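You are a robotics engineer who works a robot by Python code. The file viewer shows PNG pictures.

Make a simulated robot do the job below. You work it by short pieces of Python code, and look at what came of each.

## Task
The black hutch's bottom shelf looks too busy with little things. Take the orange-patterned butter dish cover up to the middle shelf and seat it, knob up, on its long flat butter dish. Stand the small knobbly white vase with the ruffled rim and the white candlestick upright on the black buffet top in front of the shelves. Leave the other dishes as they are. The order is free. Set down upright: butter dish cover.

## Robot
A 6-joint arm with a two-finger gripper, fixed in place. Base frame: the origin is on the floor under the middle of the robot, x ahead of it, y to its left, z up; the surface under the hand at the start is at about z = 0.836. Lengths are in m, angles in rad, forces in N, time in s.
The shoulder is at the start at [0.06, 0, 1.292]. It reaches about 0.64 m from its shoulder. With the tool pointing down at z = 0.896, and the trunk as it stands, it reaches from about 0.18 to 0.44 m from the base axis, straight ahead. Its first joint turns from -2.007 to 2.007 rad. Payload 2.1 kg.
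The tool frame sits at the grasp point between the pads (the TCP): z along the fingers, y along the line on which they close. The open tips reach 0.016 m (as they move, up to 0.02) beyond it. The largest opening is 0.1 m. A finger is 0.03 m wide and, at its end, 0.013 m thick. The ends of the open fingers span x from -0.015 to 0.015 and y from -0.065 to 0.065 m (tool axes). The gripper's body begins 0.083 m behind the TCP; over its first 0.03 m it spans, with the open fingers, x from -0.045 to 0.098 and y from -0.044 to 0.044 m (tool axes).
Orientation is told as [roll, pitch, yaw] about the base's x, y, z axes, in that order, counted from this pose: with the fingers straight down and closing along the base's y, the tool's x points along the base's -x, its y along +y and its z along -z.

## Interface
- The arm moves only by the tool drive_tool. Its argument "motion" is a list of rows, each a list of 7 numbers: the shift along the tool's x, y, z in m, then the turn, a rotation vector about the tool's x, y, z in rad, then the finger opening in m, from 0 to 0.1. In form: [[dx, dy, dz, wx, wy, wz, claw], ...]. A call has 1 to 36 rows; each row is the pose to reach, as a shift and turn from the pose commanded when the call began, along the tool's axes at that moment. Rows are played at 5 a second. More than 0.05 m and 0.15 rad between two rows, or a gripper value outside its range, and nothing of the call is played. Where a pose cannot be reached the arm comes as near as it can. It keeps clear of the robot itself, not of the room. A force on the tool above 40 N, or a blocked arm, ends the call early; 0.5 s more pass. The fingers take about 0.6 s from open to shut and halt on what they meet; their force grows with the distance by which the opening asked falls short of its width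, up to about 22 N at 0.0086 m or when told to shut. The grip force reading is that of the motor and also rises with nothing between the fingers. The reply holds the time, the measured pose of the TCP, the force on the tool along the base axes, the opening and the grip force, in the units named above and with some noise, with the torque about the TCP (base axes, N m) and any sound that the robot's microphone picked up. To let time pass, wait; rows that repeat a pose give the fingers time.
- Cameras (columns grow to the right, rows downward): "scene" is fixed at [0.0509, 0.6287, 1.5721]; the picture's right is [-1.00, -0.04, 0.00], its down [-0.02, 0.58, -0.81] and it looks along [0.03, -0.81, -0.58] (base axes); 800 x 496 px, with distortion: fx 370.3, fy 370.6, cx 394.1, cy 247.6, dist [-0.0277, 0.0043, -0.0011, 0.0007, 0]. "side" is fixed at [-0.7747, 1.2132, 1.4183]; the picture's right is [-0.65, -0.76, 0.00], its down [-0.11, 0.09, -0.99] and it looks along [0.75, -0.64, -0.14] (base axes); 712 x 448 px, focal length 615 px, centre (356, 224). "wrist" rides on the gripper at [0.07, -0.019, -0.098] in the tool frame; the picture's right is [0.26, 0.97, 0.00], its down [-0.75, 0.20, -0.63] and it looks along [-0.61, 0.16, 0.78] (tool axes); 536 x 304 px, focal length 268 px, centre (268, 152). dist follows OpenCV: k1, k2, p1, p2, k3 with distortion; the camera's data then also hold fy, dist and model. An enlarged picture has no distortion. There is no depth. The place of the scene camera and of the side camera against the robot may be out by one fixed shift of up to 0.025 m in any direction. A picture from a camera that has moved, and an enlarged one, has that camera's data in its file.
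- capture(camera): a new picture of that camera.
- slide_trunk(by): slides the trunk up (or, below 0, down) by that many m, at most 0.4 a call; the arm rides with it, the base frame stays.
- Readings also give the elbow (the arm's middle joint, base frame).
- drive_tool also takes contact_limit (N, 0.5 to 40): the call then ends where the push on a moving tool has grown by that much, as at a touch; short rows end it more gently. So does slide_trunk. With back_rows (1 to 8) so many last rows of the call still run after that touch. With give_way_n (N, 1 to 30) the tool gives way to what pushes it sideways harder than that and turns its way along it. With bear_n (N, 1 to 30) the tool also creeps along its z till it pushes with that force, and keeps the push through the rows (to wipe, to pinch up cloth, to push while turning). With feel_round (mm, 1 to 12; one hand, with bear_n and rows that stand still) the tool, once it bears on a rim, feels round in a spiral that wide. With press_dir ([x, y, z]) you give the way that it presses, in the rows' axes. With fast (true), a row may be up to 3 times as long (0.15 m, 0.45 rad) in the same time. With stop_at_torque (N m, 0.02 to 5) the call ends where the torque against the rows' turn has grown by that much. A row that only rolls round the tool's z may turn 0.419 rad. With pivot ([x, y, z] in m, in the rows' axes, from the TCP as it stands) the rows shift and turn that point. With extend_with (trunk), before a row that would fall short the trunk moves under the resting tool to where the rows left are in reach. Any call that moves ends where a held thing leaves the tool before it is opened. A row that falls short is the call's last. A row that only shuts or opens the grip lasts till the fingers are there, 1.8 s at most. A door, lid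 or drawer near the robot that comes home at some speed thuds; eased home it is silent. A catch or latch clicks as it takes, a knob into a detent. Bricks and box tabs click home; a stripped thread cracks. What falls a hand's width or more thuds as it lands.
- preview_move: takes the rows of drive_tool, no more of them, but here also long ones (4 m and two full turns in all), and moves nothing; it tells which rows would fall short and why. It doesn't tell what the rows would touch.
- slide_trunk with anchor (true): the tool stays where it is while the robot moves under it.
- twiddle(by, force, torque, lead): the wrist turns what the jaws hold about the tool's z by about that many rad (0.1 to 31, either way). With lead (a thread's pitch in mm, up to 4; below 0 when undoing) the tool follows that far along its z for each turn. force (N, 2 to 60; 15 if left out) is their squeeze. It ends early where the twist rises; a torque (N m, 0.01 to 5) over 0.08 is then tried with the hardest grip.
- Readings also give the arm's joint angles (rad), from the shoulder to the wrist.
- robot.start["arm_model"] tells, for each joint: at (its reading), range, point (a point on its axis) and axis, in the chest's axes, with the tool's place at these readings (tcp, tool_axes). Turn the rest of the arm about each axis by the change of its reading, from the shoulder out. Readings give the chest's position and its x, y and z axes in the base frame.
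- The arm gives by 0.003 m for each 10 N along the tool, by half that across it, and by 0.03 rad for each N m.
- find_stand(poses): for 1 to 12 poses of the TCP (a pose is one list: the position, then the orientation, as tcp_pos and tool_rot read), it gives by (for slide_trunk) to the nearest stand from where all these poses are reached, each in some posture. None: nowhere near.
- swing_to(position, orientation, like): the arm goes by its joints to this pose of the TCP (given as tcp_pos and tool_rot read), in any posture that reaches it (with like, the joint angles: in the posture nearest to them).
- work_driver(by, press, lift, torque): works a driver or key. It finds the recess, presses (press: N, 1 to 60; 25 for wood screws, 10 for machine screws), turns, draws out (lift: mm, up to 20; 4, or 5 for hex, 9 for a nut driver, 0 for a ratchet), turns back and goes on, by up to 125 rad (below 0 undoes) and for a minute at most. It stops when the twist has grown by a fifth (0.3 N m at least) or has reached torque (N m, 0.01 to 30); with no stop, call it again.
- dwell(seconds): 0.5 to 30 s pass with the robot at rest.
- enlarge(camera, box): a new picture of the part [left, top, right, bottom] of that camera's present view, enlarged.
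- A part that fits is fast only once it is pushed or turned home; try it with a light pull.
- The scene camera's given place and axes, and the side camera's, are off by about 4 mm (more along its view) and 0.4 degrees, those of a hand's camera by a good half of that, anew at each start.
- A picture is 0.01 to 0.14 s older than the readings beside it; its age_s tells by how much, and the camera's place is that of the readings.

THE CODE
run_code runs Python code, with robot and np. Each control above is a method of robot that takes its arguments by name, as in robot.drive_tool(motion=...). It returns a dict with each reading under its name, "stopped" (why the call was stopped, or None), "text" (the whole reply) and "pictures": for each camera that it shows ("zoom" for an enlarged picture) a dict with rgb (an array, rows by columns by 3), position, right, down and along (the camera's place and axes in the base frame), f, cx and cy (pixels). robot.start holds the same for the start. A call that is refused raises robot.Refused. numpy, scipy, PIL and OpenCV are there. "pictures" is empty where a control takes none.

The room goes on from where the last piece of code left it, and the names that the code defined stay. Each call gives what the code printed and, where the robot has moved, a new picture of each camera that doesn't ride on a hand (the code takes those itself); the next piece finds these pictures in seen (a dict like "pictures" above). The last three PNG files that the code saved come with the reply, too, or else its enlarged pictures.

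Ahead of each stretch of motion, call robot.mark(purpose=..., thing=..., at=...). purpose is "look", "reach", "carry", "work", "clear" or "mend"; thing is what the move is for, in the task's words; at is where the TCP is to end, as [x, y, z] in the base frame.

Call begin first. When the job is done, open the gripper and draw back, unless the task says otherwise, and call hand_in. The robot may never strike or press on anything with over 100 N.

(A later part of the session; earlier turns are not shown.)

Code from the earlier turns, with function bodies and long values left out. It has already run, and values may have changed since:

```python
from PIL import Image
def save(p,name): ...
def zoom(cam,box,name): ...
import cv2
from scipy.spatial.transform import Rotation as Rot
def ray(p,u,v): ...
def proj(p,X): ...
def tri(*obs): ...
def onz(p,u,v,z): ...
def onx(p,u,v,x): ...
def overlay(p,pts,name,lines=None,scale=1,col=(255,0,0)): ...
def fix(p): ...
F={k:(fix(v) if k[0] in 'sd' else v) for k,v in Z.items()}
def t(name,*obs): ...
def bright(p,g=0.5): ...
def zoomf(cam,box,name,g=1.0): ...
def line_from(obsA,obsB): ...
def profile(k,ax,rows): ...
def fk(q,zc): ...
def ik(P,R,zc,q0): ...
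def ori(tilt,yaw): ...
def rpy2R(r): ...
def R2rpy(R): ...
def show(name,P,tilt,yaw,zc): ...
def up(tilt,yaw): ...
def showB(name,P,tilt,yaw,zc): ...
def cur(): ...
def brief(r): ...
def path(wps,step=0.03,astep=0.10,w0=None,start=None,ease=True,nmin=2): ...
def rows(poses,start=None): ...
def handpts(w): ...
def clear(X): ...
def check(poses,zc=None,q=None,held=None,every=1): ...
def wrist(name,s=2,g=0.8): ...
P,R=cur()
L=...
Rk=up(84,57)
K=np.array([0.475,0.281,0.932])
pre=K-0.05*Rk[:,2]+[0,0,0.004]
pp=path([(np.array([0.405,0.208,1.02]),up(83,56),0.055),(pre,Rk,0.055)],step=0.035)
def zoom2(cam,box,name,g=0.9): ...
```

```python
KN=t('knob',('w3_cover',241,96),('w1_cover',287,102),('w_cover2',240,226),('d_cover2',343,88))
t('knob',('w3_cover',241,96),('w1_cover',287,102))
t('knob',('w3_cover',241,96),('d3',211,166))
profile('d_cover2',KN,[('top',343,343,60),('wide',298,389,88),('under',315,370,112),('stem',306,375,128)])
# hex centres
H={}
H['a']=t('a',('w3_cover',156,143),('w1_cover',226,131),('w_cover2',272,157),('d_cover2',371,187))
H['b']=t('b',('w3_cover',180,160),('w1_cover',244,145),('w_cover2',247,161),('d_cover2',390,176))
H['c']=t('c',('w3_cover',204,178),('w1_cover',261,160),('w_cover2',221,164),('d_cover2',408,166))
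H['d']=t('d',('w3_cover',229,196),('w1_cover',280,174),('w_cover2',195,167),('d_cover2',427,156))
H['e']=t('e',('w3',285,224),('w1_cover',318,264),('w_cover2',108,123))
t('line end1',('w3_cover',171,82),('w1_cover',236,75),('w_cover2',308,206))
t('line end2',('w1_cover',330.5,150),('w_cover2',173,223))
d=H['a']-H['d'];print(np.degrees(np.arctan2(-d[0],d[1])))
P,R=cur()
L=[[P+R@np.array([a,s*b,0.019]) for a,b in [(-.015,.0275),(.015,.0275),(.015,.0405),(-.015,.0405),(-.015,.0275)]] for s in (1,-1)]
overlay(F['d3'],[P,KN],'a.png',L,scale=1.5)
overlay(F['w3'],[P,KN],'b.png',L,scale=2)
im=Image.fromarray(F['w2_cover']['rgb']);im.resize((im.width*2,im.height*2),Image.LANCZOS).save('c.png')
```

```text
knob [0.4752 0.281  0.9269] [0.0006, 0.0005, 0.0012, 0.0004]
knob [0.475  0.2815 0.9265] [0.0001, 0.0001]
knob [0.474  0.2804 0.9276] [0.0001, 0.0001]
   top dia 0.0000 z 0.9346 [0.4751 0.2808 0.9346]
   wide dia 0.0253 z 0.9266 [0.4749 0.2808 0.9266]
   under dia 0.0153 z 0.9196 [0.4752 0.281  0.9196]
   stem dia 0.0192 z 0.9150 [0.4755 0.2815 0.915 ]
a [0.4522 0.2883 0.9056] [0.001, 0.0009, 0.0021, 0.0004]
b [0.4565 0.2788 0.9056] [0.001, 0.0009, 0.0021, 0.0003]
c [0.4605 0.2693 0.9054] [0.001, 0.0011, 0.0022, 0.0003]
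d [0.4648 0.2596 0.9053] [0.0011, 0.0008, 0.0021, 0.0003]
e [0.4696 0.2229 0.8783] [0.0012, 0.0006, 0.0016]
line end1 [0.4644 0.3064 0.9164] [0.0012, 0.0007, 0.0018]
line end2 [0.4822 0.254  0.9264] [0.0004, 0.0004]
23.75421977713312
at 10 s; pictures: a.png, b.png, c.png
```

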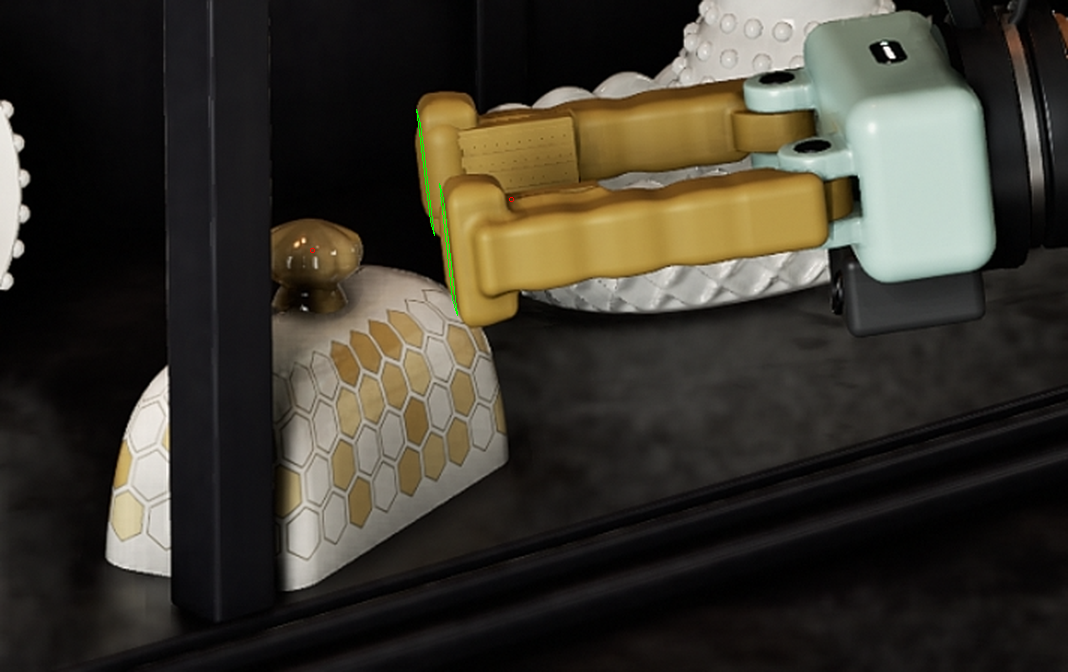

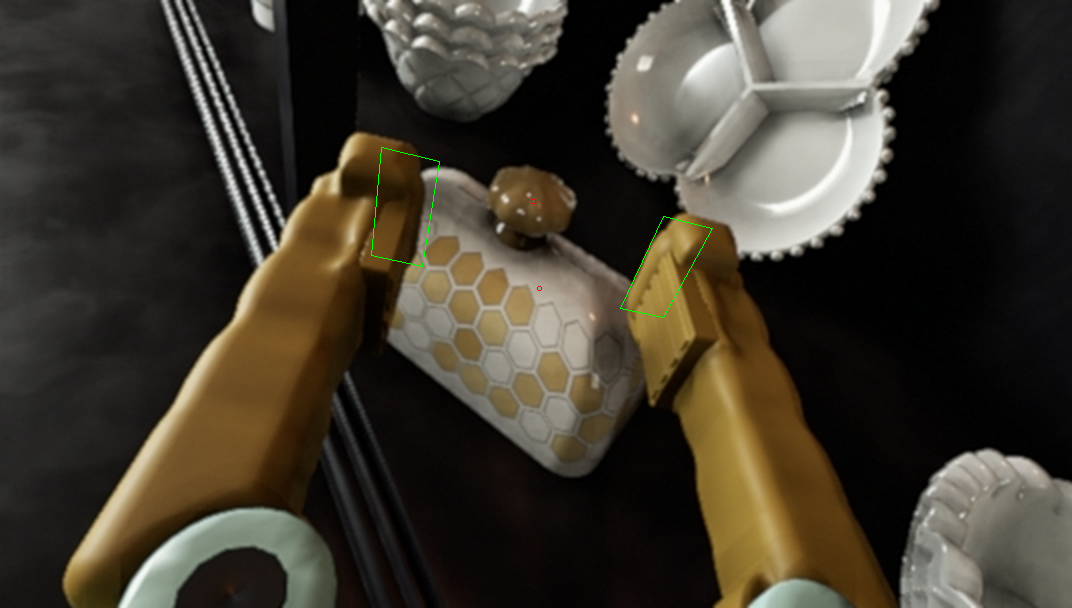

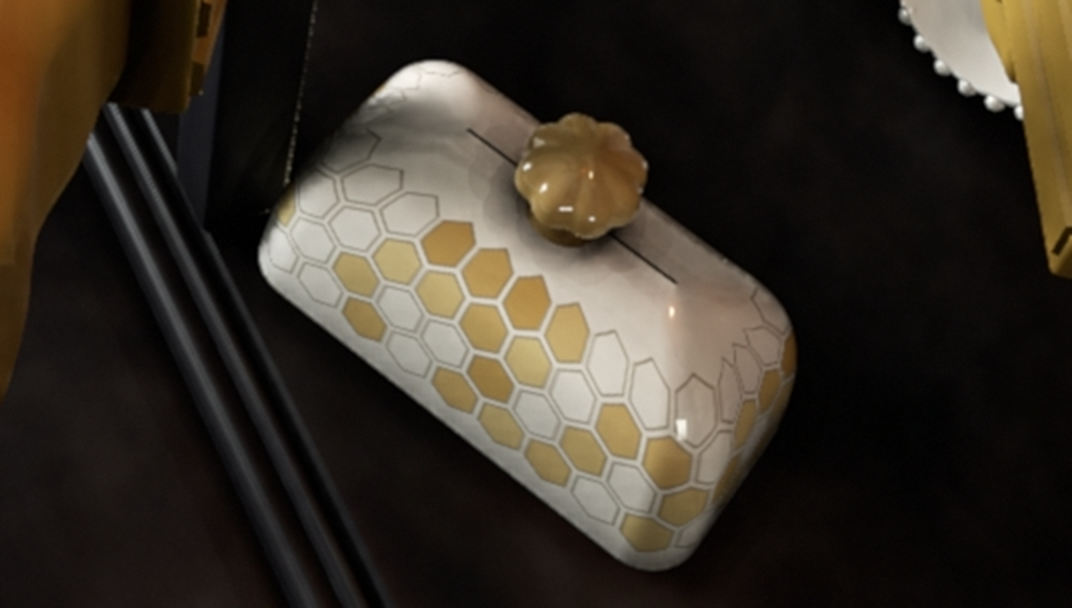

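```python
def rectify(p,c,z,half,n=600):
    xs=np.linspace(half,-half,n);X,Y=np.meshgrid(c[0]+xs,c[1]+xs,indexing='ij')
    uv=proj(p,np.c_[X.ravel(),Y.ravel(),np.full(n*n,z)]).reshape(n,n,2).astype(np.float32)
    return cv2.remap(bright(p,0.7)['rgb'],uv[...,0],uv[...,1],cv2.INTER_CUBIC)
ims=[rectify(F[k],KN,0.927,0.02,450) for k in ('w1_cover','w2_cover','w3_cover')]
Image.fromarray(np.hstack(ims)).save('a.png')
D0=np.array([0.545,0.296])
ims=[rectify(F[k],D0,1.192,0.1,600) for k in ('w_dish','w1_dish')]
Image.fromarray(np.hstack(ims)).save('b.png')
t('rim corner back y+',('w1_dish',212,43),('w_dish',388,222))
t('rim corner back y-',('w1_dish',409,213),('w_dish',118,188))
t('rim corner front y+',('w1_dish',116,61),('w_dish',432,134))
t('tab y+',('w1_dish',128,22),('w_dish',470,180),('d_dish',150,238))
```

```text
rim corner back y+ [0.5678 0.3586 1.1961] [0.0025, 0.0025]
rim corner back y- [0.5792 0.2337 1.1941] [0.0014, 0.0014]
rim corner front y+ [0.5099 0.3579 1.1913] [0.0004, 0.0004]
tab y+ [0.5372 0.3877 1.1909] [0.0014, 0.0008, 0.0009]
at 10 s; pictures: a.png, b.png
```

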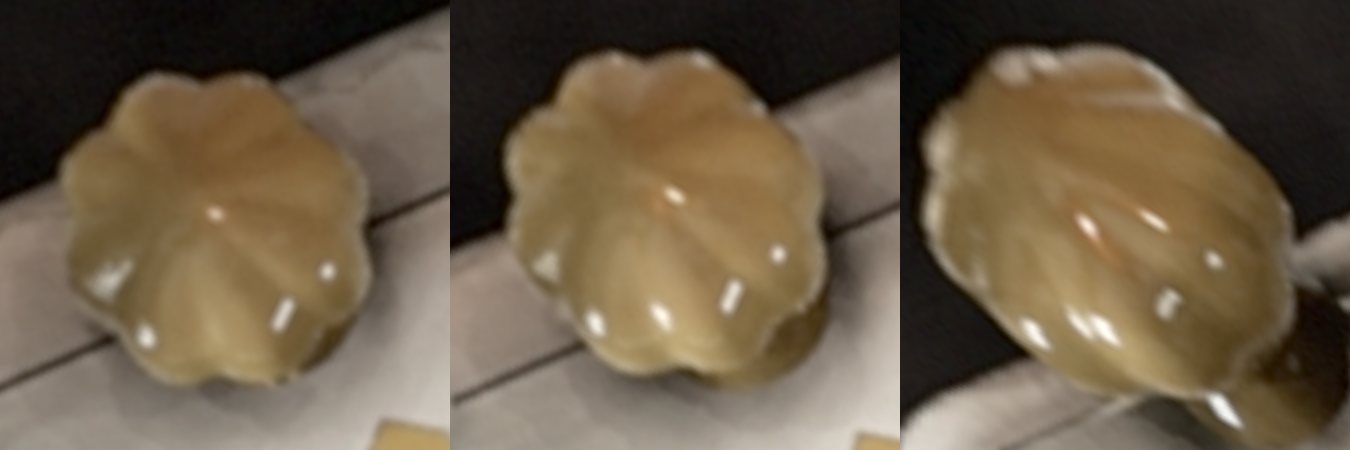

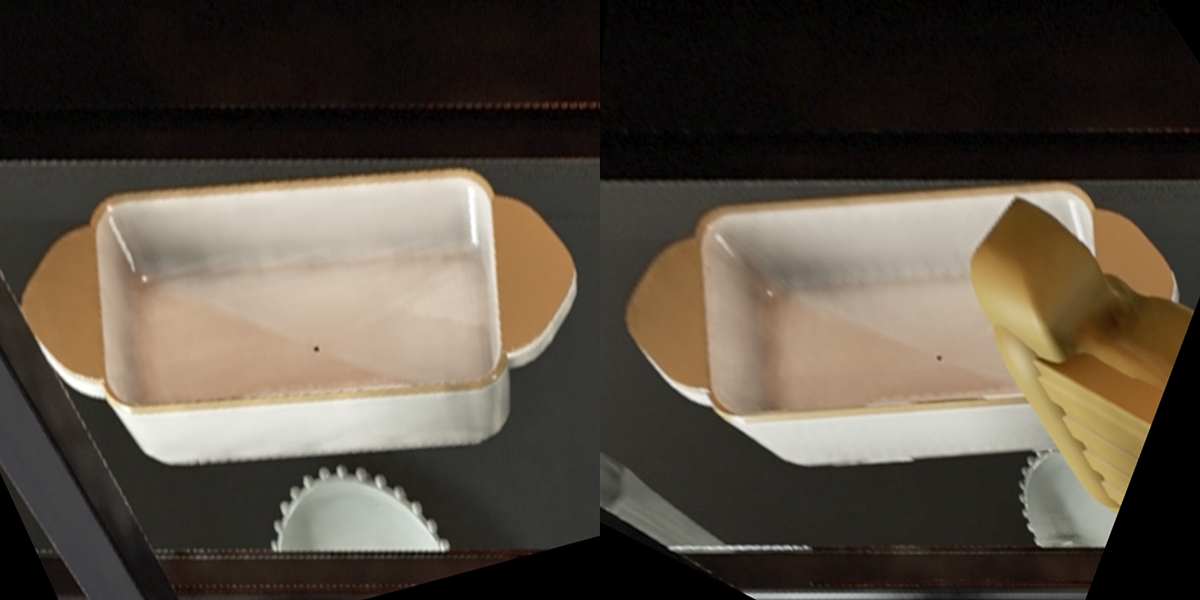

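```python
Rk=up(86,58);K=np.array([0.4755,0.2818,0.9337])
pp=path([(K-0.02*Rk[:,2]+[0,0,0.0005],Rk,0.046),(K,Rk,0.042)],step=0.015)
brief(robot.drive_tool(motion=rows(pp),contact_limit=4))
wrist('w4');zoom2('side',[290,300,360,350],'d4')
```

```text
stopped None | t 12.8 tcp [0.4753, 0.2827, 0.9352] rot [0.029, 1.504, -2.103] F [0.4, -0.3, 1.1] Tq [0.0, 0.0, -0.03] w 0.0415 gf 0.1 q [-0.314, 1.532, 0.0, 1.274, 2.403, 1.25, 0.222] chest 1.1514
at 13 s; pictures: scene, side, w4.png, d4.png
```

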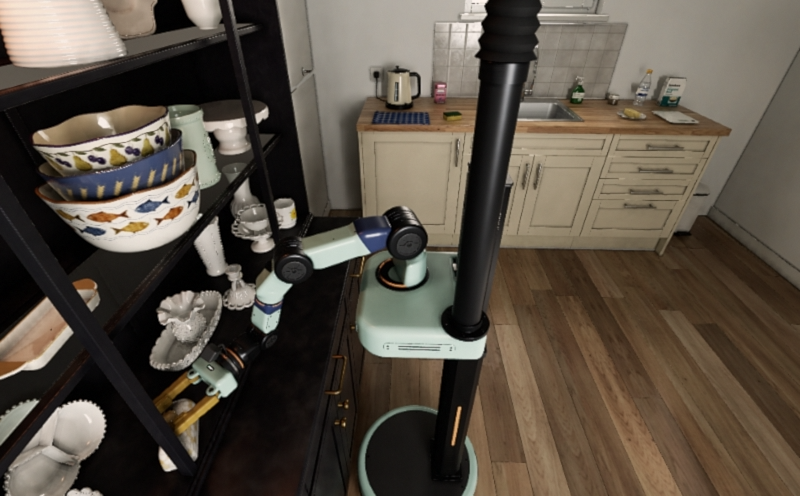

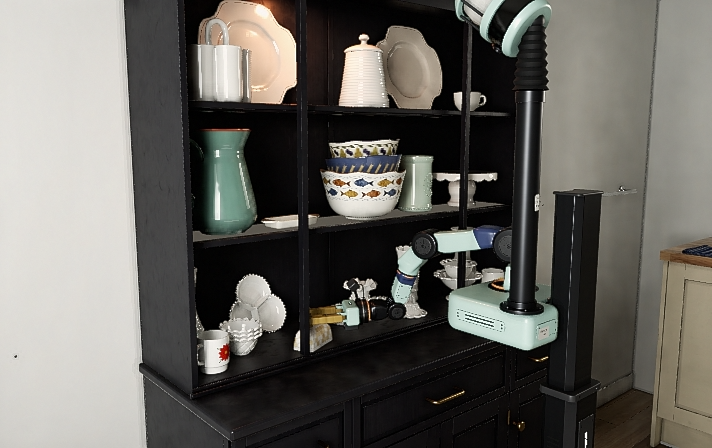

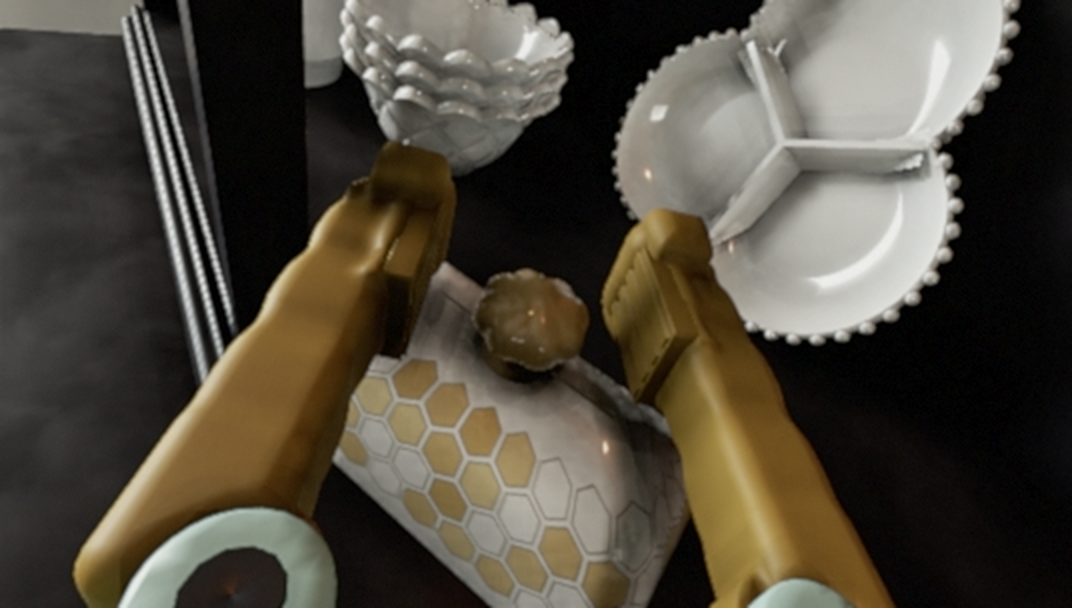

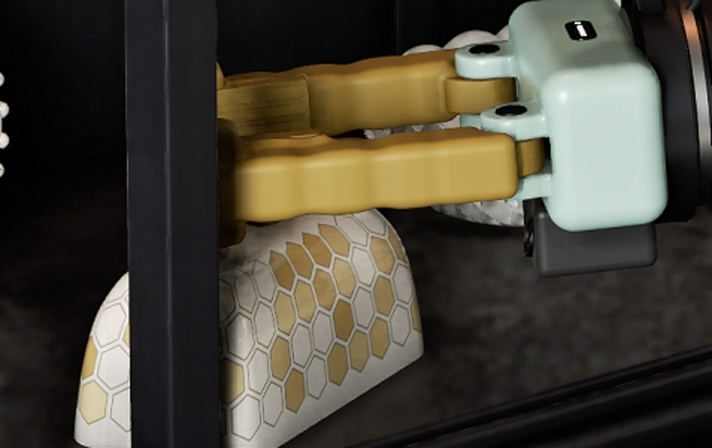

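```python
P,R=cur()
X=t('knob',('w4',266,159.5),('w3_cover',241,96),('d_cover2',343,88));print('in tool',R.T@(X-P))
pp=[(P+[0.0,-0.0003,-0.0018],R,0.032),(P+[0.0,-0.0003,-0.0018],R,0.010)]
brief(robot.drive_tool(motion=rows(pp)))
wrist('w5');zoom2('side',[290,300,360,355],'d5')
```

```text
knob [0.4753 0.2808 0.9266] [0.0008, 0.0008, 0.0001]
in tool [-0.0087  0.001  -0.0011]
stopped None | t 13.6 tcp [0.4761, 0.2824, 0.9339] rot [0.004, 1.504, -2.126] F [-0.2, 0.2, 0.1] Tq [0.02, 0.06, 0.0] w 0.018 gf 18.4 q [-0.311, 1.538, 0.0, 1.269, 2.398, 1.25, 0.225] chest 1.1514
at 14 s; pictures: scene, side, w5.png, d5.png
```

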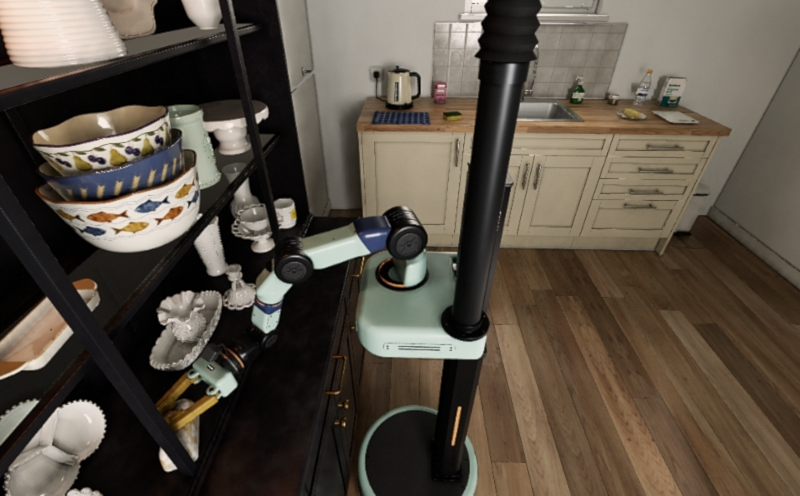

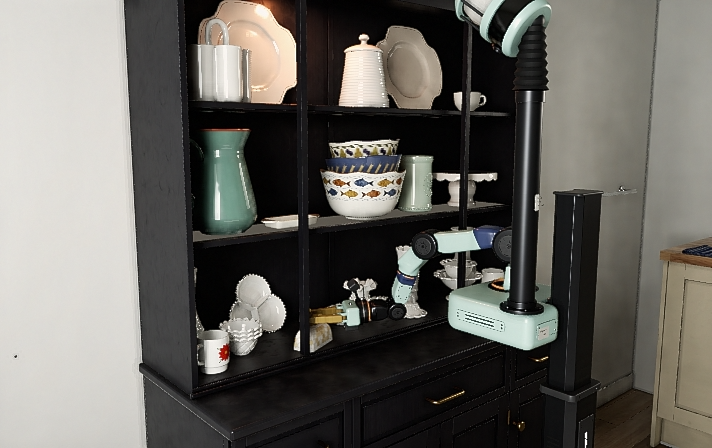

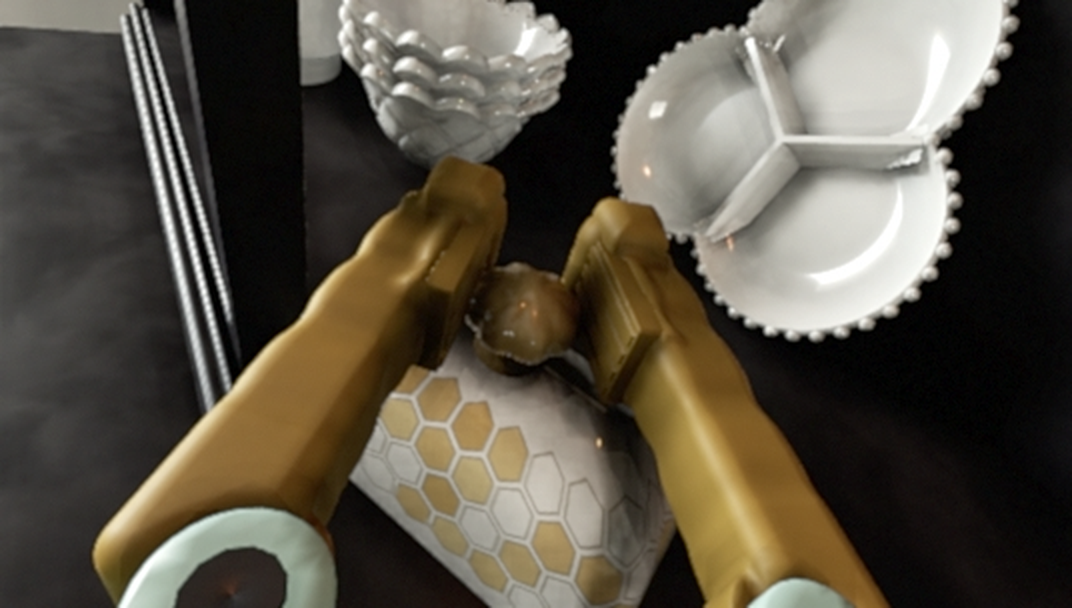

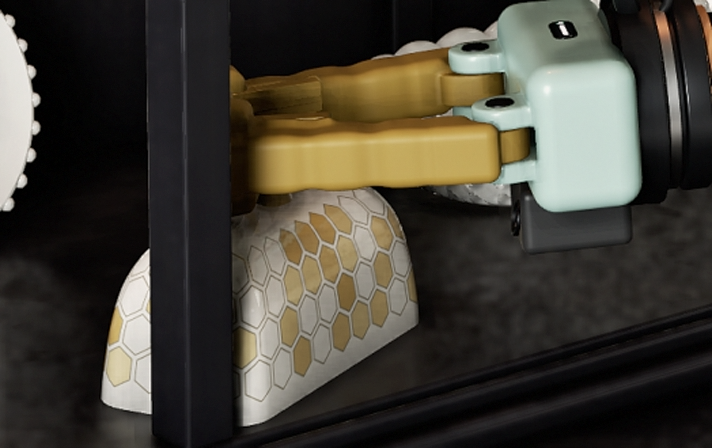

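```python
Pg,Rg=cur()
cy=np.radians(23.7);ca=np.array([-np.sin(cy),np.cos(cy),0]);cb=np.array([np.cos(cy),np.sin(cy),0])
CB=np.array([0.4753,0.2808,0.860])
cpts=np.array([CB+a*ca+b*cb+[0,0,z] for a in np.linspace(-.058,.058,7) for b in(-.029,0,.029) for z in(0.002,0.05)])
heldC=(cpts-Pg)@Rg
def yawed(R,deg): return Rot.from_euler('z',deg,degrees=True).as_matrix()@R
wp=[(Pg+[0.002,-0.005,0.014],Rg,0.0),(np.array([0.462,0.252,0.962]),yawed(Rg,-3),0.0),(np.array([0.415,0.236,0.985]),yawed(Rg,-10),0.0)]
pp=path(wp,step=0.015,w0=0.0)
q=check(pp,held=heldC)
wp2=[(np.array([0.396,0.238,1.07]),yawed(Rg,-15),0.0),(np.array([0.398,0.242,1.20]),yawed(Rg,-17),0.0),(np.array([0.425,0.246,1.275]),yawed(Rg,-18),0.0),(np.array([0.49,0.262,1.288]),yawed(Rg,-19),0.0),(np.array([0.544,0.296,1.280]),yawed(Rg,-19.2),0.0)]
pp2=path(wp2,step=0.028,w0=0.0,start=pp[-1][:2])
q=check(pp2,held=heldC,q=q)
```

```text
0 [0.477 0.281 0.94 ] w0.000 [-0.31  1.51  1.29  2.39  1.25  0.23] e0.000 wr [0.36 0.09 0.95] shelf0 0.039 post1 0.041  held shelf0 0.006 post1 0.010
1 [0.478 0.275 0.95 ] w0.000 [-0.29  1.46  1.35  2.38  1.26  0.23] e0.000 wr [0.36 0.09 0.96] post1 0.044 shelf0 0.049  held post1 0.012 shelf0 0.016
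2 [0.472 0.264 0.956] w0.000 [-0.27  1.41  1.47  2.39  1.31  0.18] e0.000 wr [0.35 0.08 0.97] post1 0.050 shelf0 0.055  held post1 0.017 shelf0 0.022
3 [0.463 0.253 0.961] w0.000 [-0.26  1.36  1.59  2.42  1.36  0.13] e0.000 wr [0.34 0.07 0.98] post1 0.056 shelf0 0.060  held post1 0.026 shelf0 0.027
4 [0.453 0.246 0.968] w0.000 [-0.26  1.31  1.72  2.46  1.42  0.07] e0.000 wr [0.32 0.07 0.98] post1 0.060 shelf0 0.067  held post1 0.029 shelf0 0.034
5 [0.441 0.241 0.974] w0.000 [-0.28  1.26  1.85  2.51  1.48  0.02] e0.000 wr [0.3  0.07 0.99] post1 0.065 shelf0 0.073  held post1 0.030 shelf0 0.040
6 [0.428 0.237 0.98 ] w0.000 [-0.3   1.22  1.96  2.58  1.54 -0.02] e0.000 wr [0.29 0.07 0.99] post1 0.069 shelf0 0.079  held post1 0.033 shelf0 0.046
7 [0.419 0.236 0.983] w0.000 [-0.33  1.2   2.03  2.62  1.59 -0.05] e0.000 wr [0.27 0.07 1.  ] post1 0.070 shelf0 0.082  held post1 0.034 shelf0 0.050
8 [0.415 0.236 0.985] w0.000 [-0.34  1.2   2.06  2.64  1.61 -0.06] e0.000 wr [0.27 0.07 1.  ] post1 0.070 shelf0 0.084  held post1 0.034 shelf0 0.051
0 [0.411 0.236 0.996] w0.000 [-0.36  1.14  2.13  2.68  1.62 -0.06] e0.000 wr [0.26 0.08 1.01] post1 0.070 shelf0 0.096  held post1 0.034 shelf0 0.063
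1 [0.405 0.237 1.017] w0.000 [-0.4   1.04  2.23  2.74  1.62 -0.05] e0.000 wr [0.25 0.08 1.03] post1 0.070 mid 0.110  held post1 0.034 shelf0 0.083
2 [0.399 0.237 1.043] w0.000 [-0.44  0.91  2.33  2.81  1.6  -0.03] e0.000 wr [0.24 0.08 1.06] post1 0.070 mid 0.096  held post1 0.034 shelf0 0.109
3 [0.396 0.238 1.069] w0.000 [-0.47  0.77  2.4   2.86  1.54 -0.01] e0.000 wr [0.24 0.09 1.08] post1 0.070 mid 0.073  held post1 0.034 mid 0.105
4 [0.396 0.239 1.096] w0.000 [-0.47  0.63  2.44  2.86  1.44  0.02] e0.002 wr [0.24 0.09 1.11] mid 0.052 post1 0.069  held post1 0.033 mid 0.079
5 [0.396 0.239 1.123] w0.000 [-0.47  0.49  2.46  2.86  1.32  0.05] e0.004 wr [0.24 0.09 1.14] mid 0.037 post1 0.068  held post1 0.033 mid 0.055
6 [0.397 0.24  1.149] w0.000 [-0.48  0.36  2.46  2.86  1.19  0.09] e0.004 wr [0.24 0.09 1.16] mid 0.035 post1 0.067  held post1 0.032 mid 0.034
7 [0.397 0.241 1.176] w0.000 [-0.49  0.23  2.43  2.86  1.04  0.13] e0.004 wr [0.24 0.09 1.19] mid 0.036 post1 0.066  held mid 0.026 post1 0.031
8 [0.398 0.242 1.203] w0.000 [-0.5   0.12  2.39  2.86  0.9   0.16] e0.003 wr [0.23 0.1  1.22] mid 0.038 post1 0.065  held mid 0.026 post1 0.030
9 [0.402 0.243 1.229] w0.000 [-0.52  0.05  2.32  2.86  0.75  0.19] e0.000 wr [0.24 0.1  1.24] mid 0.050 post1 0.064  held mid 0.022 post1 0.029
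10 [0.411 0.244 1.254] w0.000 [-0.51  0.01  2.22  2.8   0.62  0.26] e0.000 wr [0.24 0.1  1.27] post1 0.062 mid 0.069  held mid 0.017 post1 0.029
11 [0.426 0.246 1.276] w0.000 [-0.49  0.03  2.09  2.71  0.51  0.36] e0.000 wr [0.26 0.11 1.29] post1 0.060 bowl 0.081  held post1 0.027 mid 0.031
12 [0.451 0.251 1.284] w0.000 [-0.47  0.12  1.93  2.63  0.46  0.45] e0.000 wr [0.28 0.11 1.3 ] post1 0.057 bowl 0.066  held post1 0.024 mid 0.039
13 [0.477 0.258 1.287] w0.000 [-0.45  0.22  1.77  2.55  0.42  0.53] e0.000 wr [0.31 0.12 1.3 ] bowl 0.054 post1 0.063  held post1 0.020 mid 0.042
14 [0.502 0.267 1.288] w0.000 [-0.45  0.34  1.6   2.47  0.38  0.62] e0.000 wr [0.33 0.13 1.3 ] bowl 0.046 top 0.062  held post1 0.026 mid 0.043
15 [0.524 0.281 1.285] w0.000 [-0.46  0.47  1.41  2.39  0.33  0.71] e0.000 wr [0.35 0.14 1.3 ] bowl 0.042 top 0.063  held mid 0.040 post1 0.047
16 [0.538 0.291 1.282] w0.000 [-0.47  0.56  1.28  2.32  0.29  0.79] e0.000 wr [0.37 0.15 1.3 ] bowl 0.042 post1 0.055  held mid 0.037 post1 0.060
17 [0.544 0.296 1.28 ] w0.000 [-0.47  0.6   1.22  2.28  0.27  0.83] e0.000 wr [0.37 0.16 1.29] bowl 0.042 post1 0.051  held mid 0.035 post1 0.066
at 14 s; pictures: none, as the robot has not moved
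```

```python
robot.mark(purpose='carry',thing='butter dish cover',at=[0.544,0.296,1.25])
wp=[(Pg+[0.002,-0.005,0.014],Rg,0.0),(np.array([0.462,0.254,0.960]),yawed(Rg,-2),0.0),(np.array([0.415,0.243,0.98]),yawed(Rg,-6),0.0)]
pp=path(wp,step=0.015,w0=0.0)
brief(robot.drive_tool(motion=rows(pp)))
wrist('w6');zoom2('side',[305,280,385,345],'d6')
```

```text
stopped None | t 15.8 tcp [0.4152, 0.2401, 0.9794] rot [0.107, 1.506, -2.127] F [0.7, -0.7, -1.1] Tq [-0.01, -0.02, 0.02] w 0.018 gf 18.6 q [-0.302, 1.229, 0.0, 1.991, 2.539, 1.573, -0.052] chest 1.1522
at 16 s; pictures: scene, side, w6.png, d6.png
```

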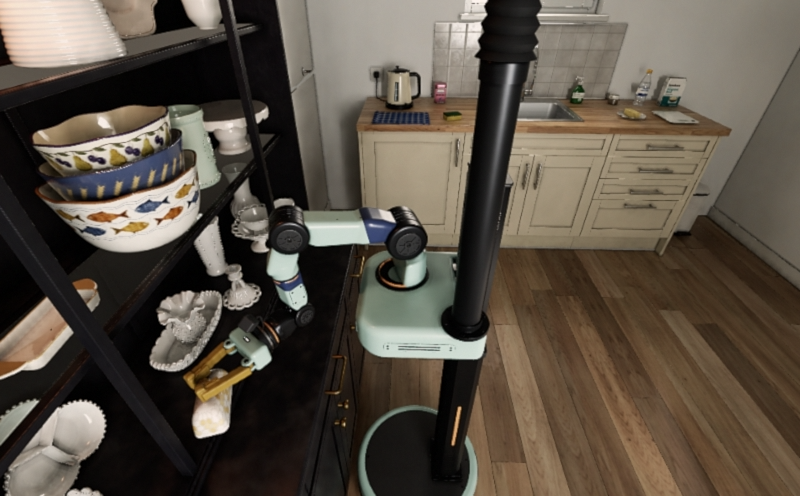

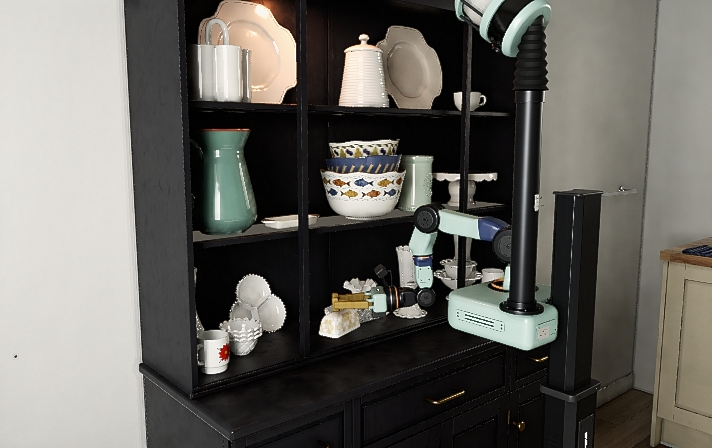

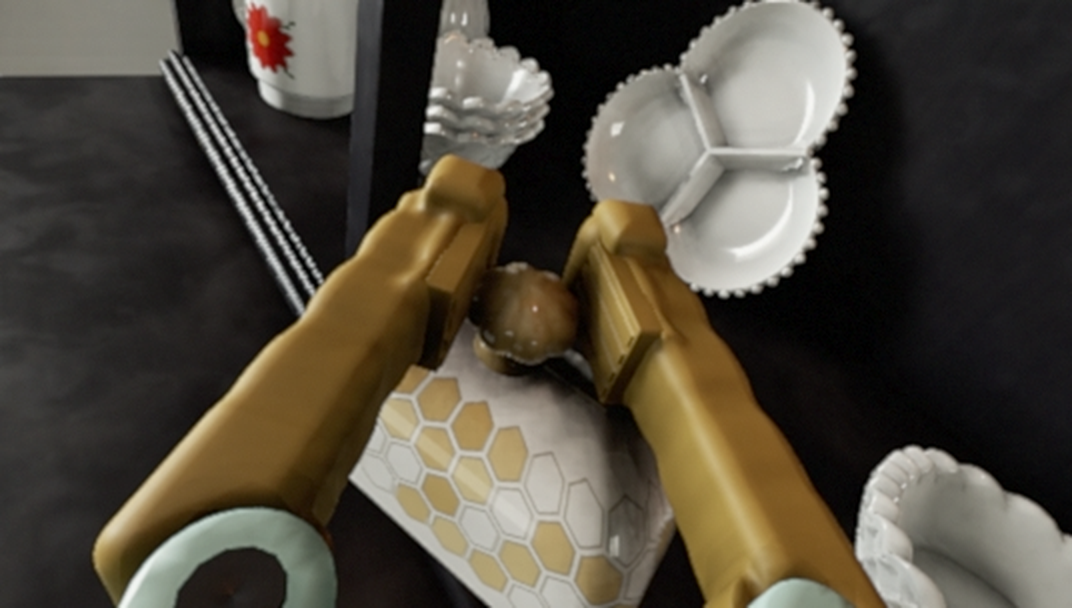

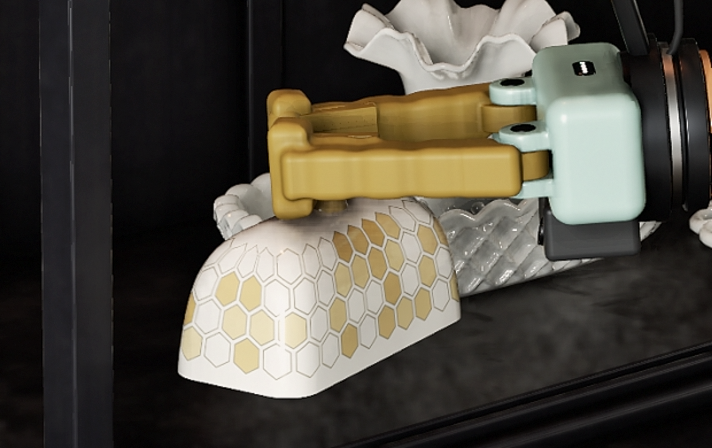

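```python
def rrect(c,yaw,L,W,r,n=6):
    a=np.array([-np.sin(yaw),np.cos(yaw),0]);b=np.array([np.cos(yaw),np.sin(yaw),0]);o=[]
    for (sa,sb,t0) in ((1,1,0),(-1,1,90),(-1,-1,180),(1,-1,270)):
        for th in np.radians(np.linspace(t0,t0+90,n)):
            o.append(np.array(c)+a*(sa*(L/2-r)+r*np.cos(th))+b*(sb*(W/2-r)+r*np.sin(th)))
    return np.array(o+[o[0]])
base0=rrect(CB,cy,0.117,0.060,0.009)
baseT=(base0-Pg)@Rg
P,R=cur()
zoomf('scene',[175,365,255,445],'s6')
overlay(F['d6'],None,'a.png',[P+baseT@R.T],scale=1.5)
overlay(F['w2_cover'],None,'b.png',[base0],scale=2)
overlay(F['d_cover2'],None,'c.png',[base0],scale=1.5)
wp2=[(np.array([0.392,0.245,1.06]),yawed(Rg,-9),0.0),(np.array([0.392,0.246,1.20]),yawed(Rg,-11),0.0),(np.array([0.418,0.246,1.28]),yawed(Rg,-15),0.0),(np.array([0.49,0.26,1.292]),yawed(Rg,-18),0.0),(np.array([0.543,0.296,1.281]),yawed(Rg,-19.2),0.0)]
pp2=path(wp2,step=0.028,w0=0.0)
q=check(pp2,held=heldC)
```

```text
0 [0.411 0.241 0.99 ] w0.000 [-0.31  1.18  2.05  2.56  1.58 -0.06] e0.000 wr [0.27 0.07 1.  ] post1 0.065 shelf0 0.089  held post1 0.029 shelf0 0.056
1 [0.403 0.243 1.01 ] w0.000 [-0.35  1.08  2.16  2.6   1.59 -0.06] e0.000 wr [0.26 0.07 1.02] post1 0.064 shelf0 0.110  held post1 0.027 shelf0 0.076
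2 [0.395 0.244 1.035] w0.000 [-0.38  0.96  2.27  2.66  1.58 -0.04] e0.000 wr [0.25 0.08 1.05] post1 0.065 mid 0.101  held post1 0.027 shelf0 0.101
3 [0.392 0.245 1.061] w0.000 [-0.4   0.83  2.35  2.69  1.54 -0.02] e0.000 wr [0.25 0.08 1.08] post1 0.065 mid 0.083  held post1 0.028 mid 0.113
4 [0.392 0.245 1.087] w0.000 [-0.41  0.69  2.39  2.71  1.45  0.02] e0.000 wr [0.25 0.08 1.1 ] mid 0.061 post1 0.064  held post1 0.027 mid 0.088
5 [0.392 0.246 1.113] w0.000 [-0.42  0.56  2.42  2.71  1.36  0.07] e0.000 wr [0.25 0.08 1.13] mid 0.045 post1 0.064  held post1 0.027 mid 0.063
6 [0.392 0.246 1.139] w0.000 [-0.42  0.42  2.43  2.71  1.24  0.12] e0.000 wr [0.24 0.08 1.15] mid 0.040 post1 0.064  held post1 0.027 mid 0.040
7 [0.392 0.246 1.166] w0.000 [-0.43  0.3   2.42  2.69  1.12  0.18] e0.000 wr [0.24 0.08 1.18] mid 0.041 post1 0.064  held mid 0.026 post1 0.026
8 [0.392 0.246 1.192] w0.000 [-0.44  0.18  2.4   2.68  0.99  0.24] e0.000 wr [0.24 0.09 1.21] mid 0.041 post1 0.063  held mid 0.026 post1 0.026
9 [0.393 0.246 1.218] w0.000 [-0.45  0.09  2.35  2.66  0.86  0.31] e0.000 wr [0.24 0.09 1.23] mid 0.049 post1 0.063  held mid 0.025 post1 0.026
10 [0.399 0.246 1.244] w0.000 [-0.46  0.02  2.27  2.62  0.72  0.38] e0.000 wr [0.24 0.09 1.26] post1 0.061 mid 0.064  held mid 0.021 post1 0.025
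11 [0.408 0.246 1.268] w0.000 [-0.46 -0.01  2.17  2.57  0.6   0.46] e0.000 wr [0.25 0.09 1.28] post1 0.060 mid 0.083  held post1 0.025 mid 0.026
12 [0.428 0.247 1.284] w0.000 [-0.45  0.03  2.04  2.53  0.51  0.53] e0.000 wr [0.27 0.1  1.3 ] post1 0.059 bowl 0.077  held post1 0.025 mid 0.039
13 [0.453 0.251 1.289] w0.000 [-0.44  0.13  1.9   2.49  0.47  0.58] e0.000 wr [0.29 0.11 1.3 ] post1 0.057 bowl 0.062  held post1 0.025 mid 0.044
14 [0.479 0.257 1.292] w0.000 [-0.43  0.23  1.74  2.44  0.43  0.64] e0.000 wr [0.31 0.11 1.31] bowl 0.050 post1 0.065  held post1 0.022 mid 0.047
15 [0.503 0.266 1.291] w0.000 [-0.43  0.35  1.58  2.38  0.38  0.7 ] e0.000 wr [0.33 0.13 1.31] bowl 0.043 top 0.058  held post1 0.028 mid 0.046
16 [0.525 0.28  1.287] w0.000 [-0.45  0.47  1.4   2.35  0.33  0.75] e0.000 wr [0.35 0.14 1.3 ] bowl 0.041 top 0.061  held mid 0.042 post1 0.047
17 [0.538 0.291 1.283] w0.000 [-0.46  0.55  1.28  2.31  0.29  0.79] e0.000 wr [0.37 0.15 1.3 ] bowl 0.042 post1 0.056  held mid 0.038 post1 0.060
18 [0.543 0.296 1.281] w0.000 [-0.47  0.59  1.23  2.29  0.27  0.82] e0.000 wr [0.37 0.16 1.3 ] bowl 0.043 post1 0.051  held mid 0.036 post1 0.065
at 16 s; pictures: a.png, b.png, c.png
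```

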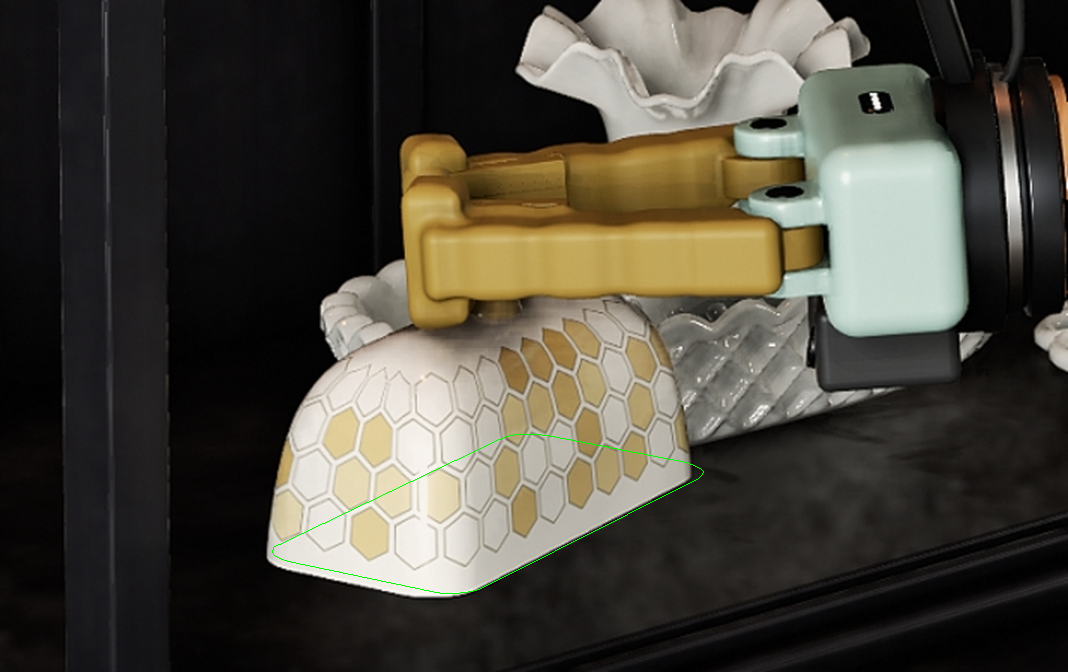

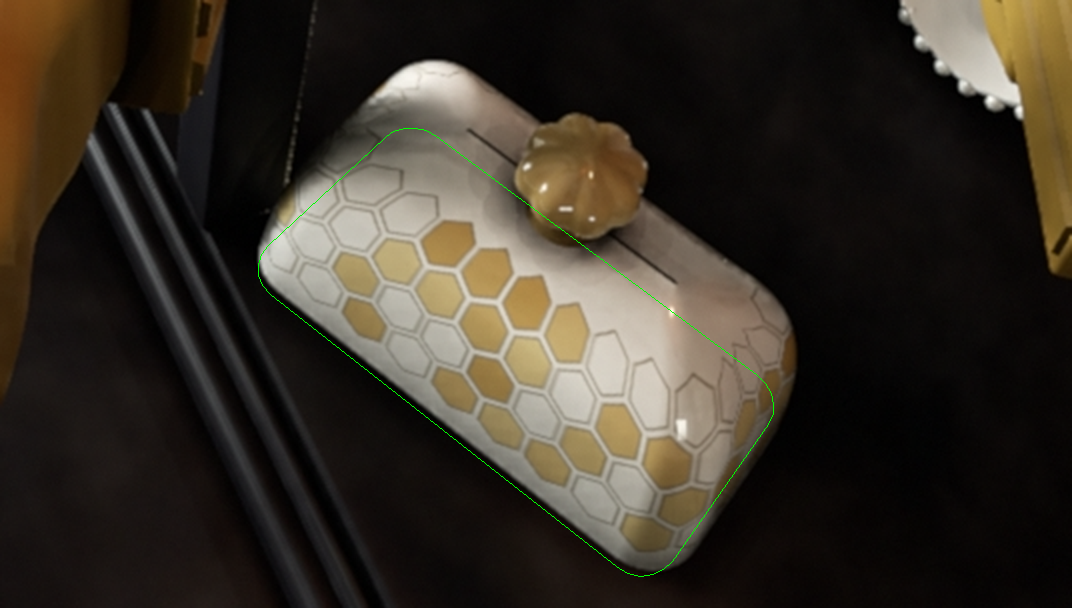

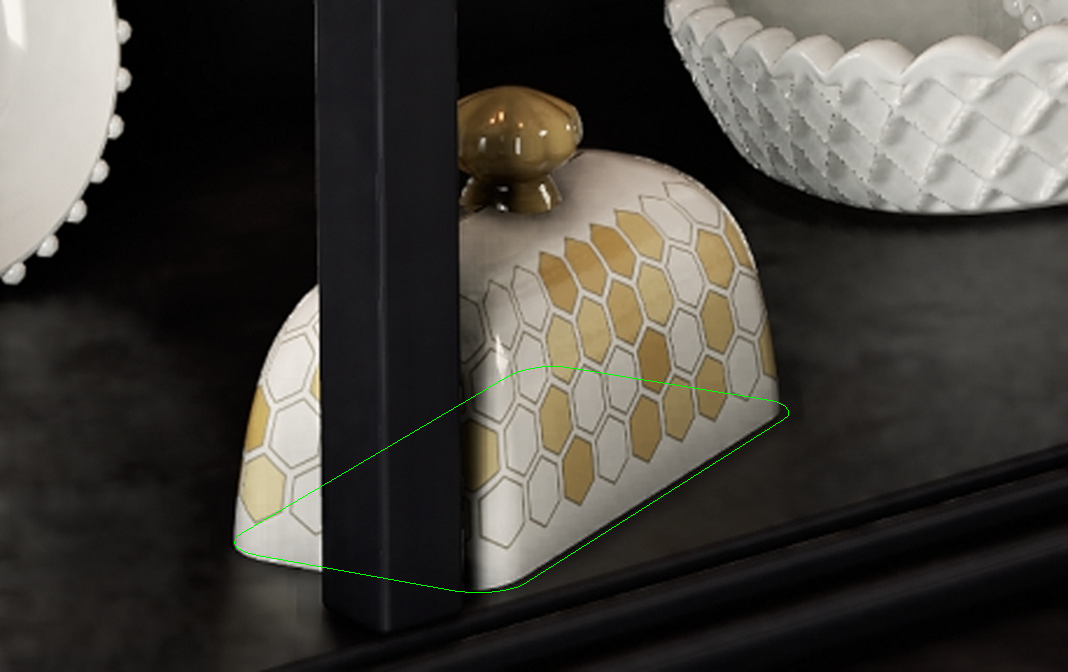

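```python
pv=robot.preview_move(motion=rows(pp2));print(pv['text'])
if 'every row is in reach' in pv['text']:
    brief(robot.drive_tool(motion=rows(pp2)))
    wrist('w7');zoom2('side',[250,180,350,245],'d7');zoom2('scene',[0,235,150,385],'s7')
```

```text
every row is in reach
stopped None | t 20.3 tcp [0.5435, 0.2985, 1.2806] rot [0.037, 1.503, -2.429] F [-0.5, -0.1, -2.3] Tq [0.03, -0.01, 0.02] w 0.0184 gf 18.6 q [-0.478, 0.597, 0.0, 1.216, 2.281, 0.262, 0.827] chest 1.1522
at 20 s; pictures: scene, side, w7.png, d7.png, s7.png
```

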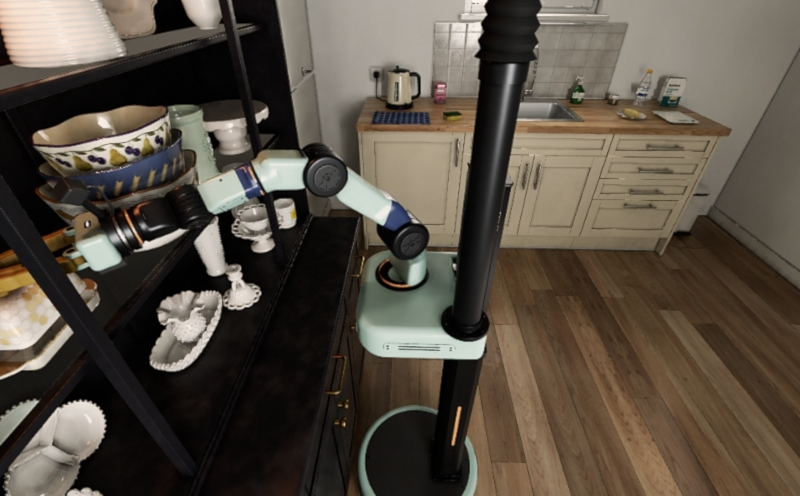

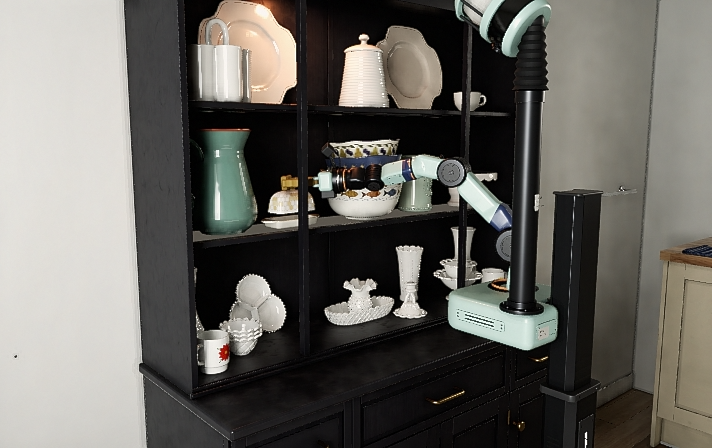

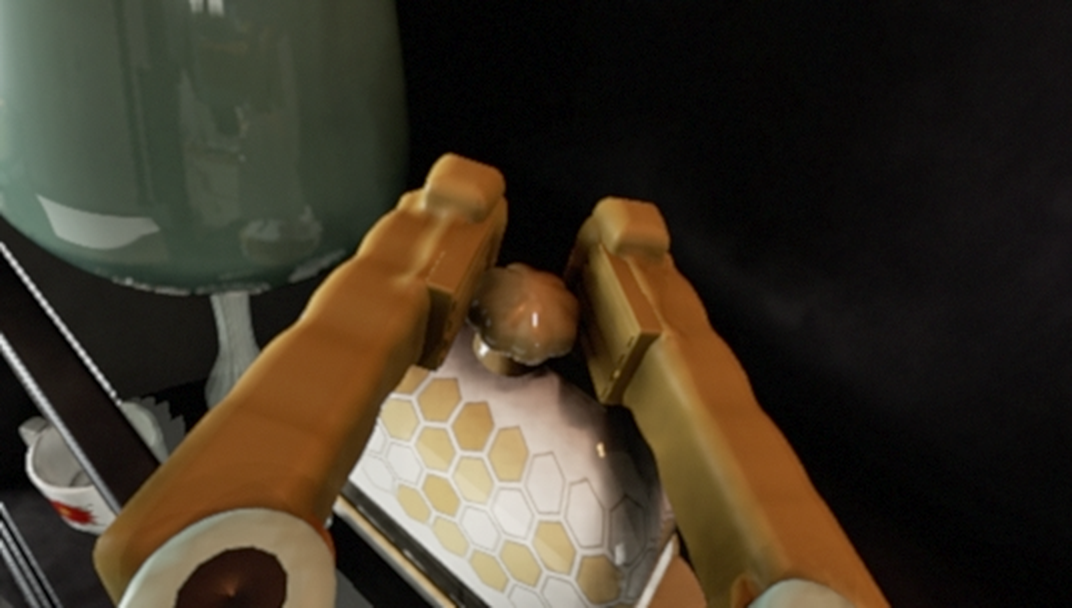

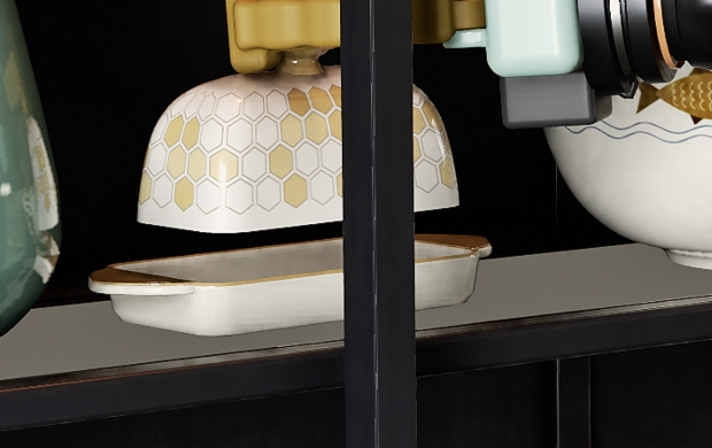

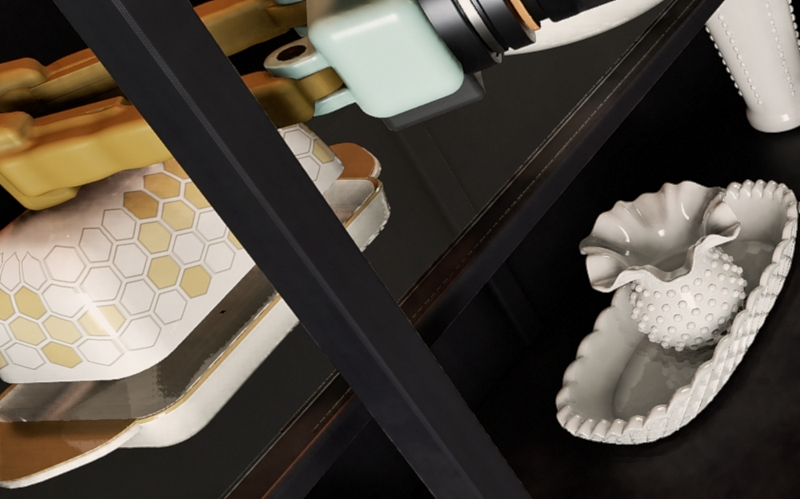

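```python
P,R=cur()
baseT=(rrect(CB+[0.0008,0.0003,0.0005],cy,0.116,0.058,0.009)-Pg)@Rg
bw=P+baseT@R.T
print('base centre',bw[:-1].mean(0),'z range',bw[:,2].min(),bw[:,2].max(),'yaw',np.degrees(np.arctan2(*(R@Rg.T@cb)[[1,0]])))
rim=rrect([0.544,0.296,1.192],np.radians(4.3),0.134,0.072,0.011)
zoomf('wrist',[150,200,370,304],'w7z')
overlay(F['d7'],None,'a.png',[bw,rim],scale=1.6)
overlay(F['s7'],None,'b.png',[bw,rim],scale=1.5)
overlay(F['w7z'],None,'c.png',[bw,rim],scale=2)
```

```text
base centre [0.5431 0.2971 1.2072] z range 1.207054630792994 1.2073509954492827 yaw 4.452929162282937
at 20 s; pictures: a.png, b.png, c.png
```

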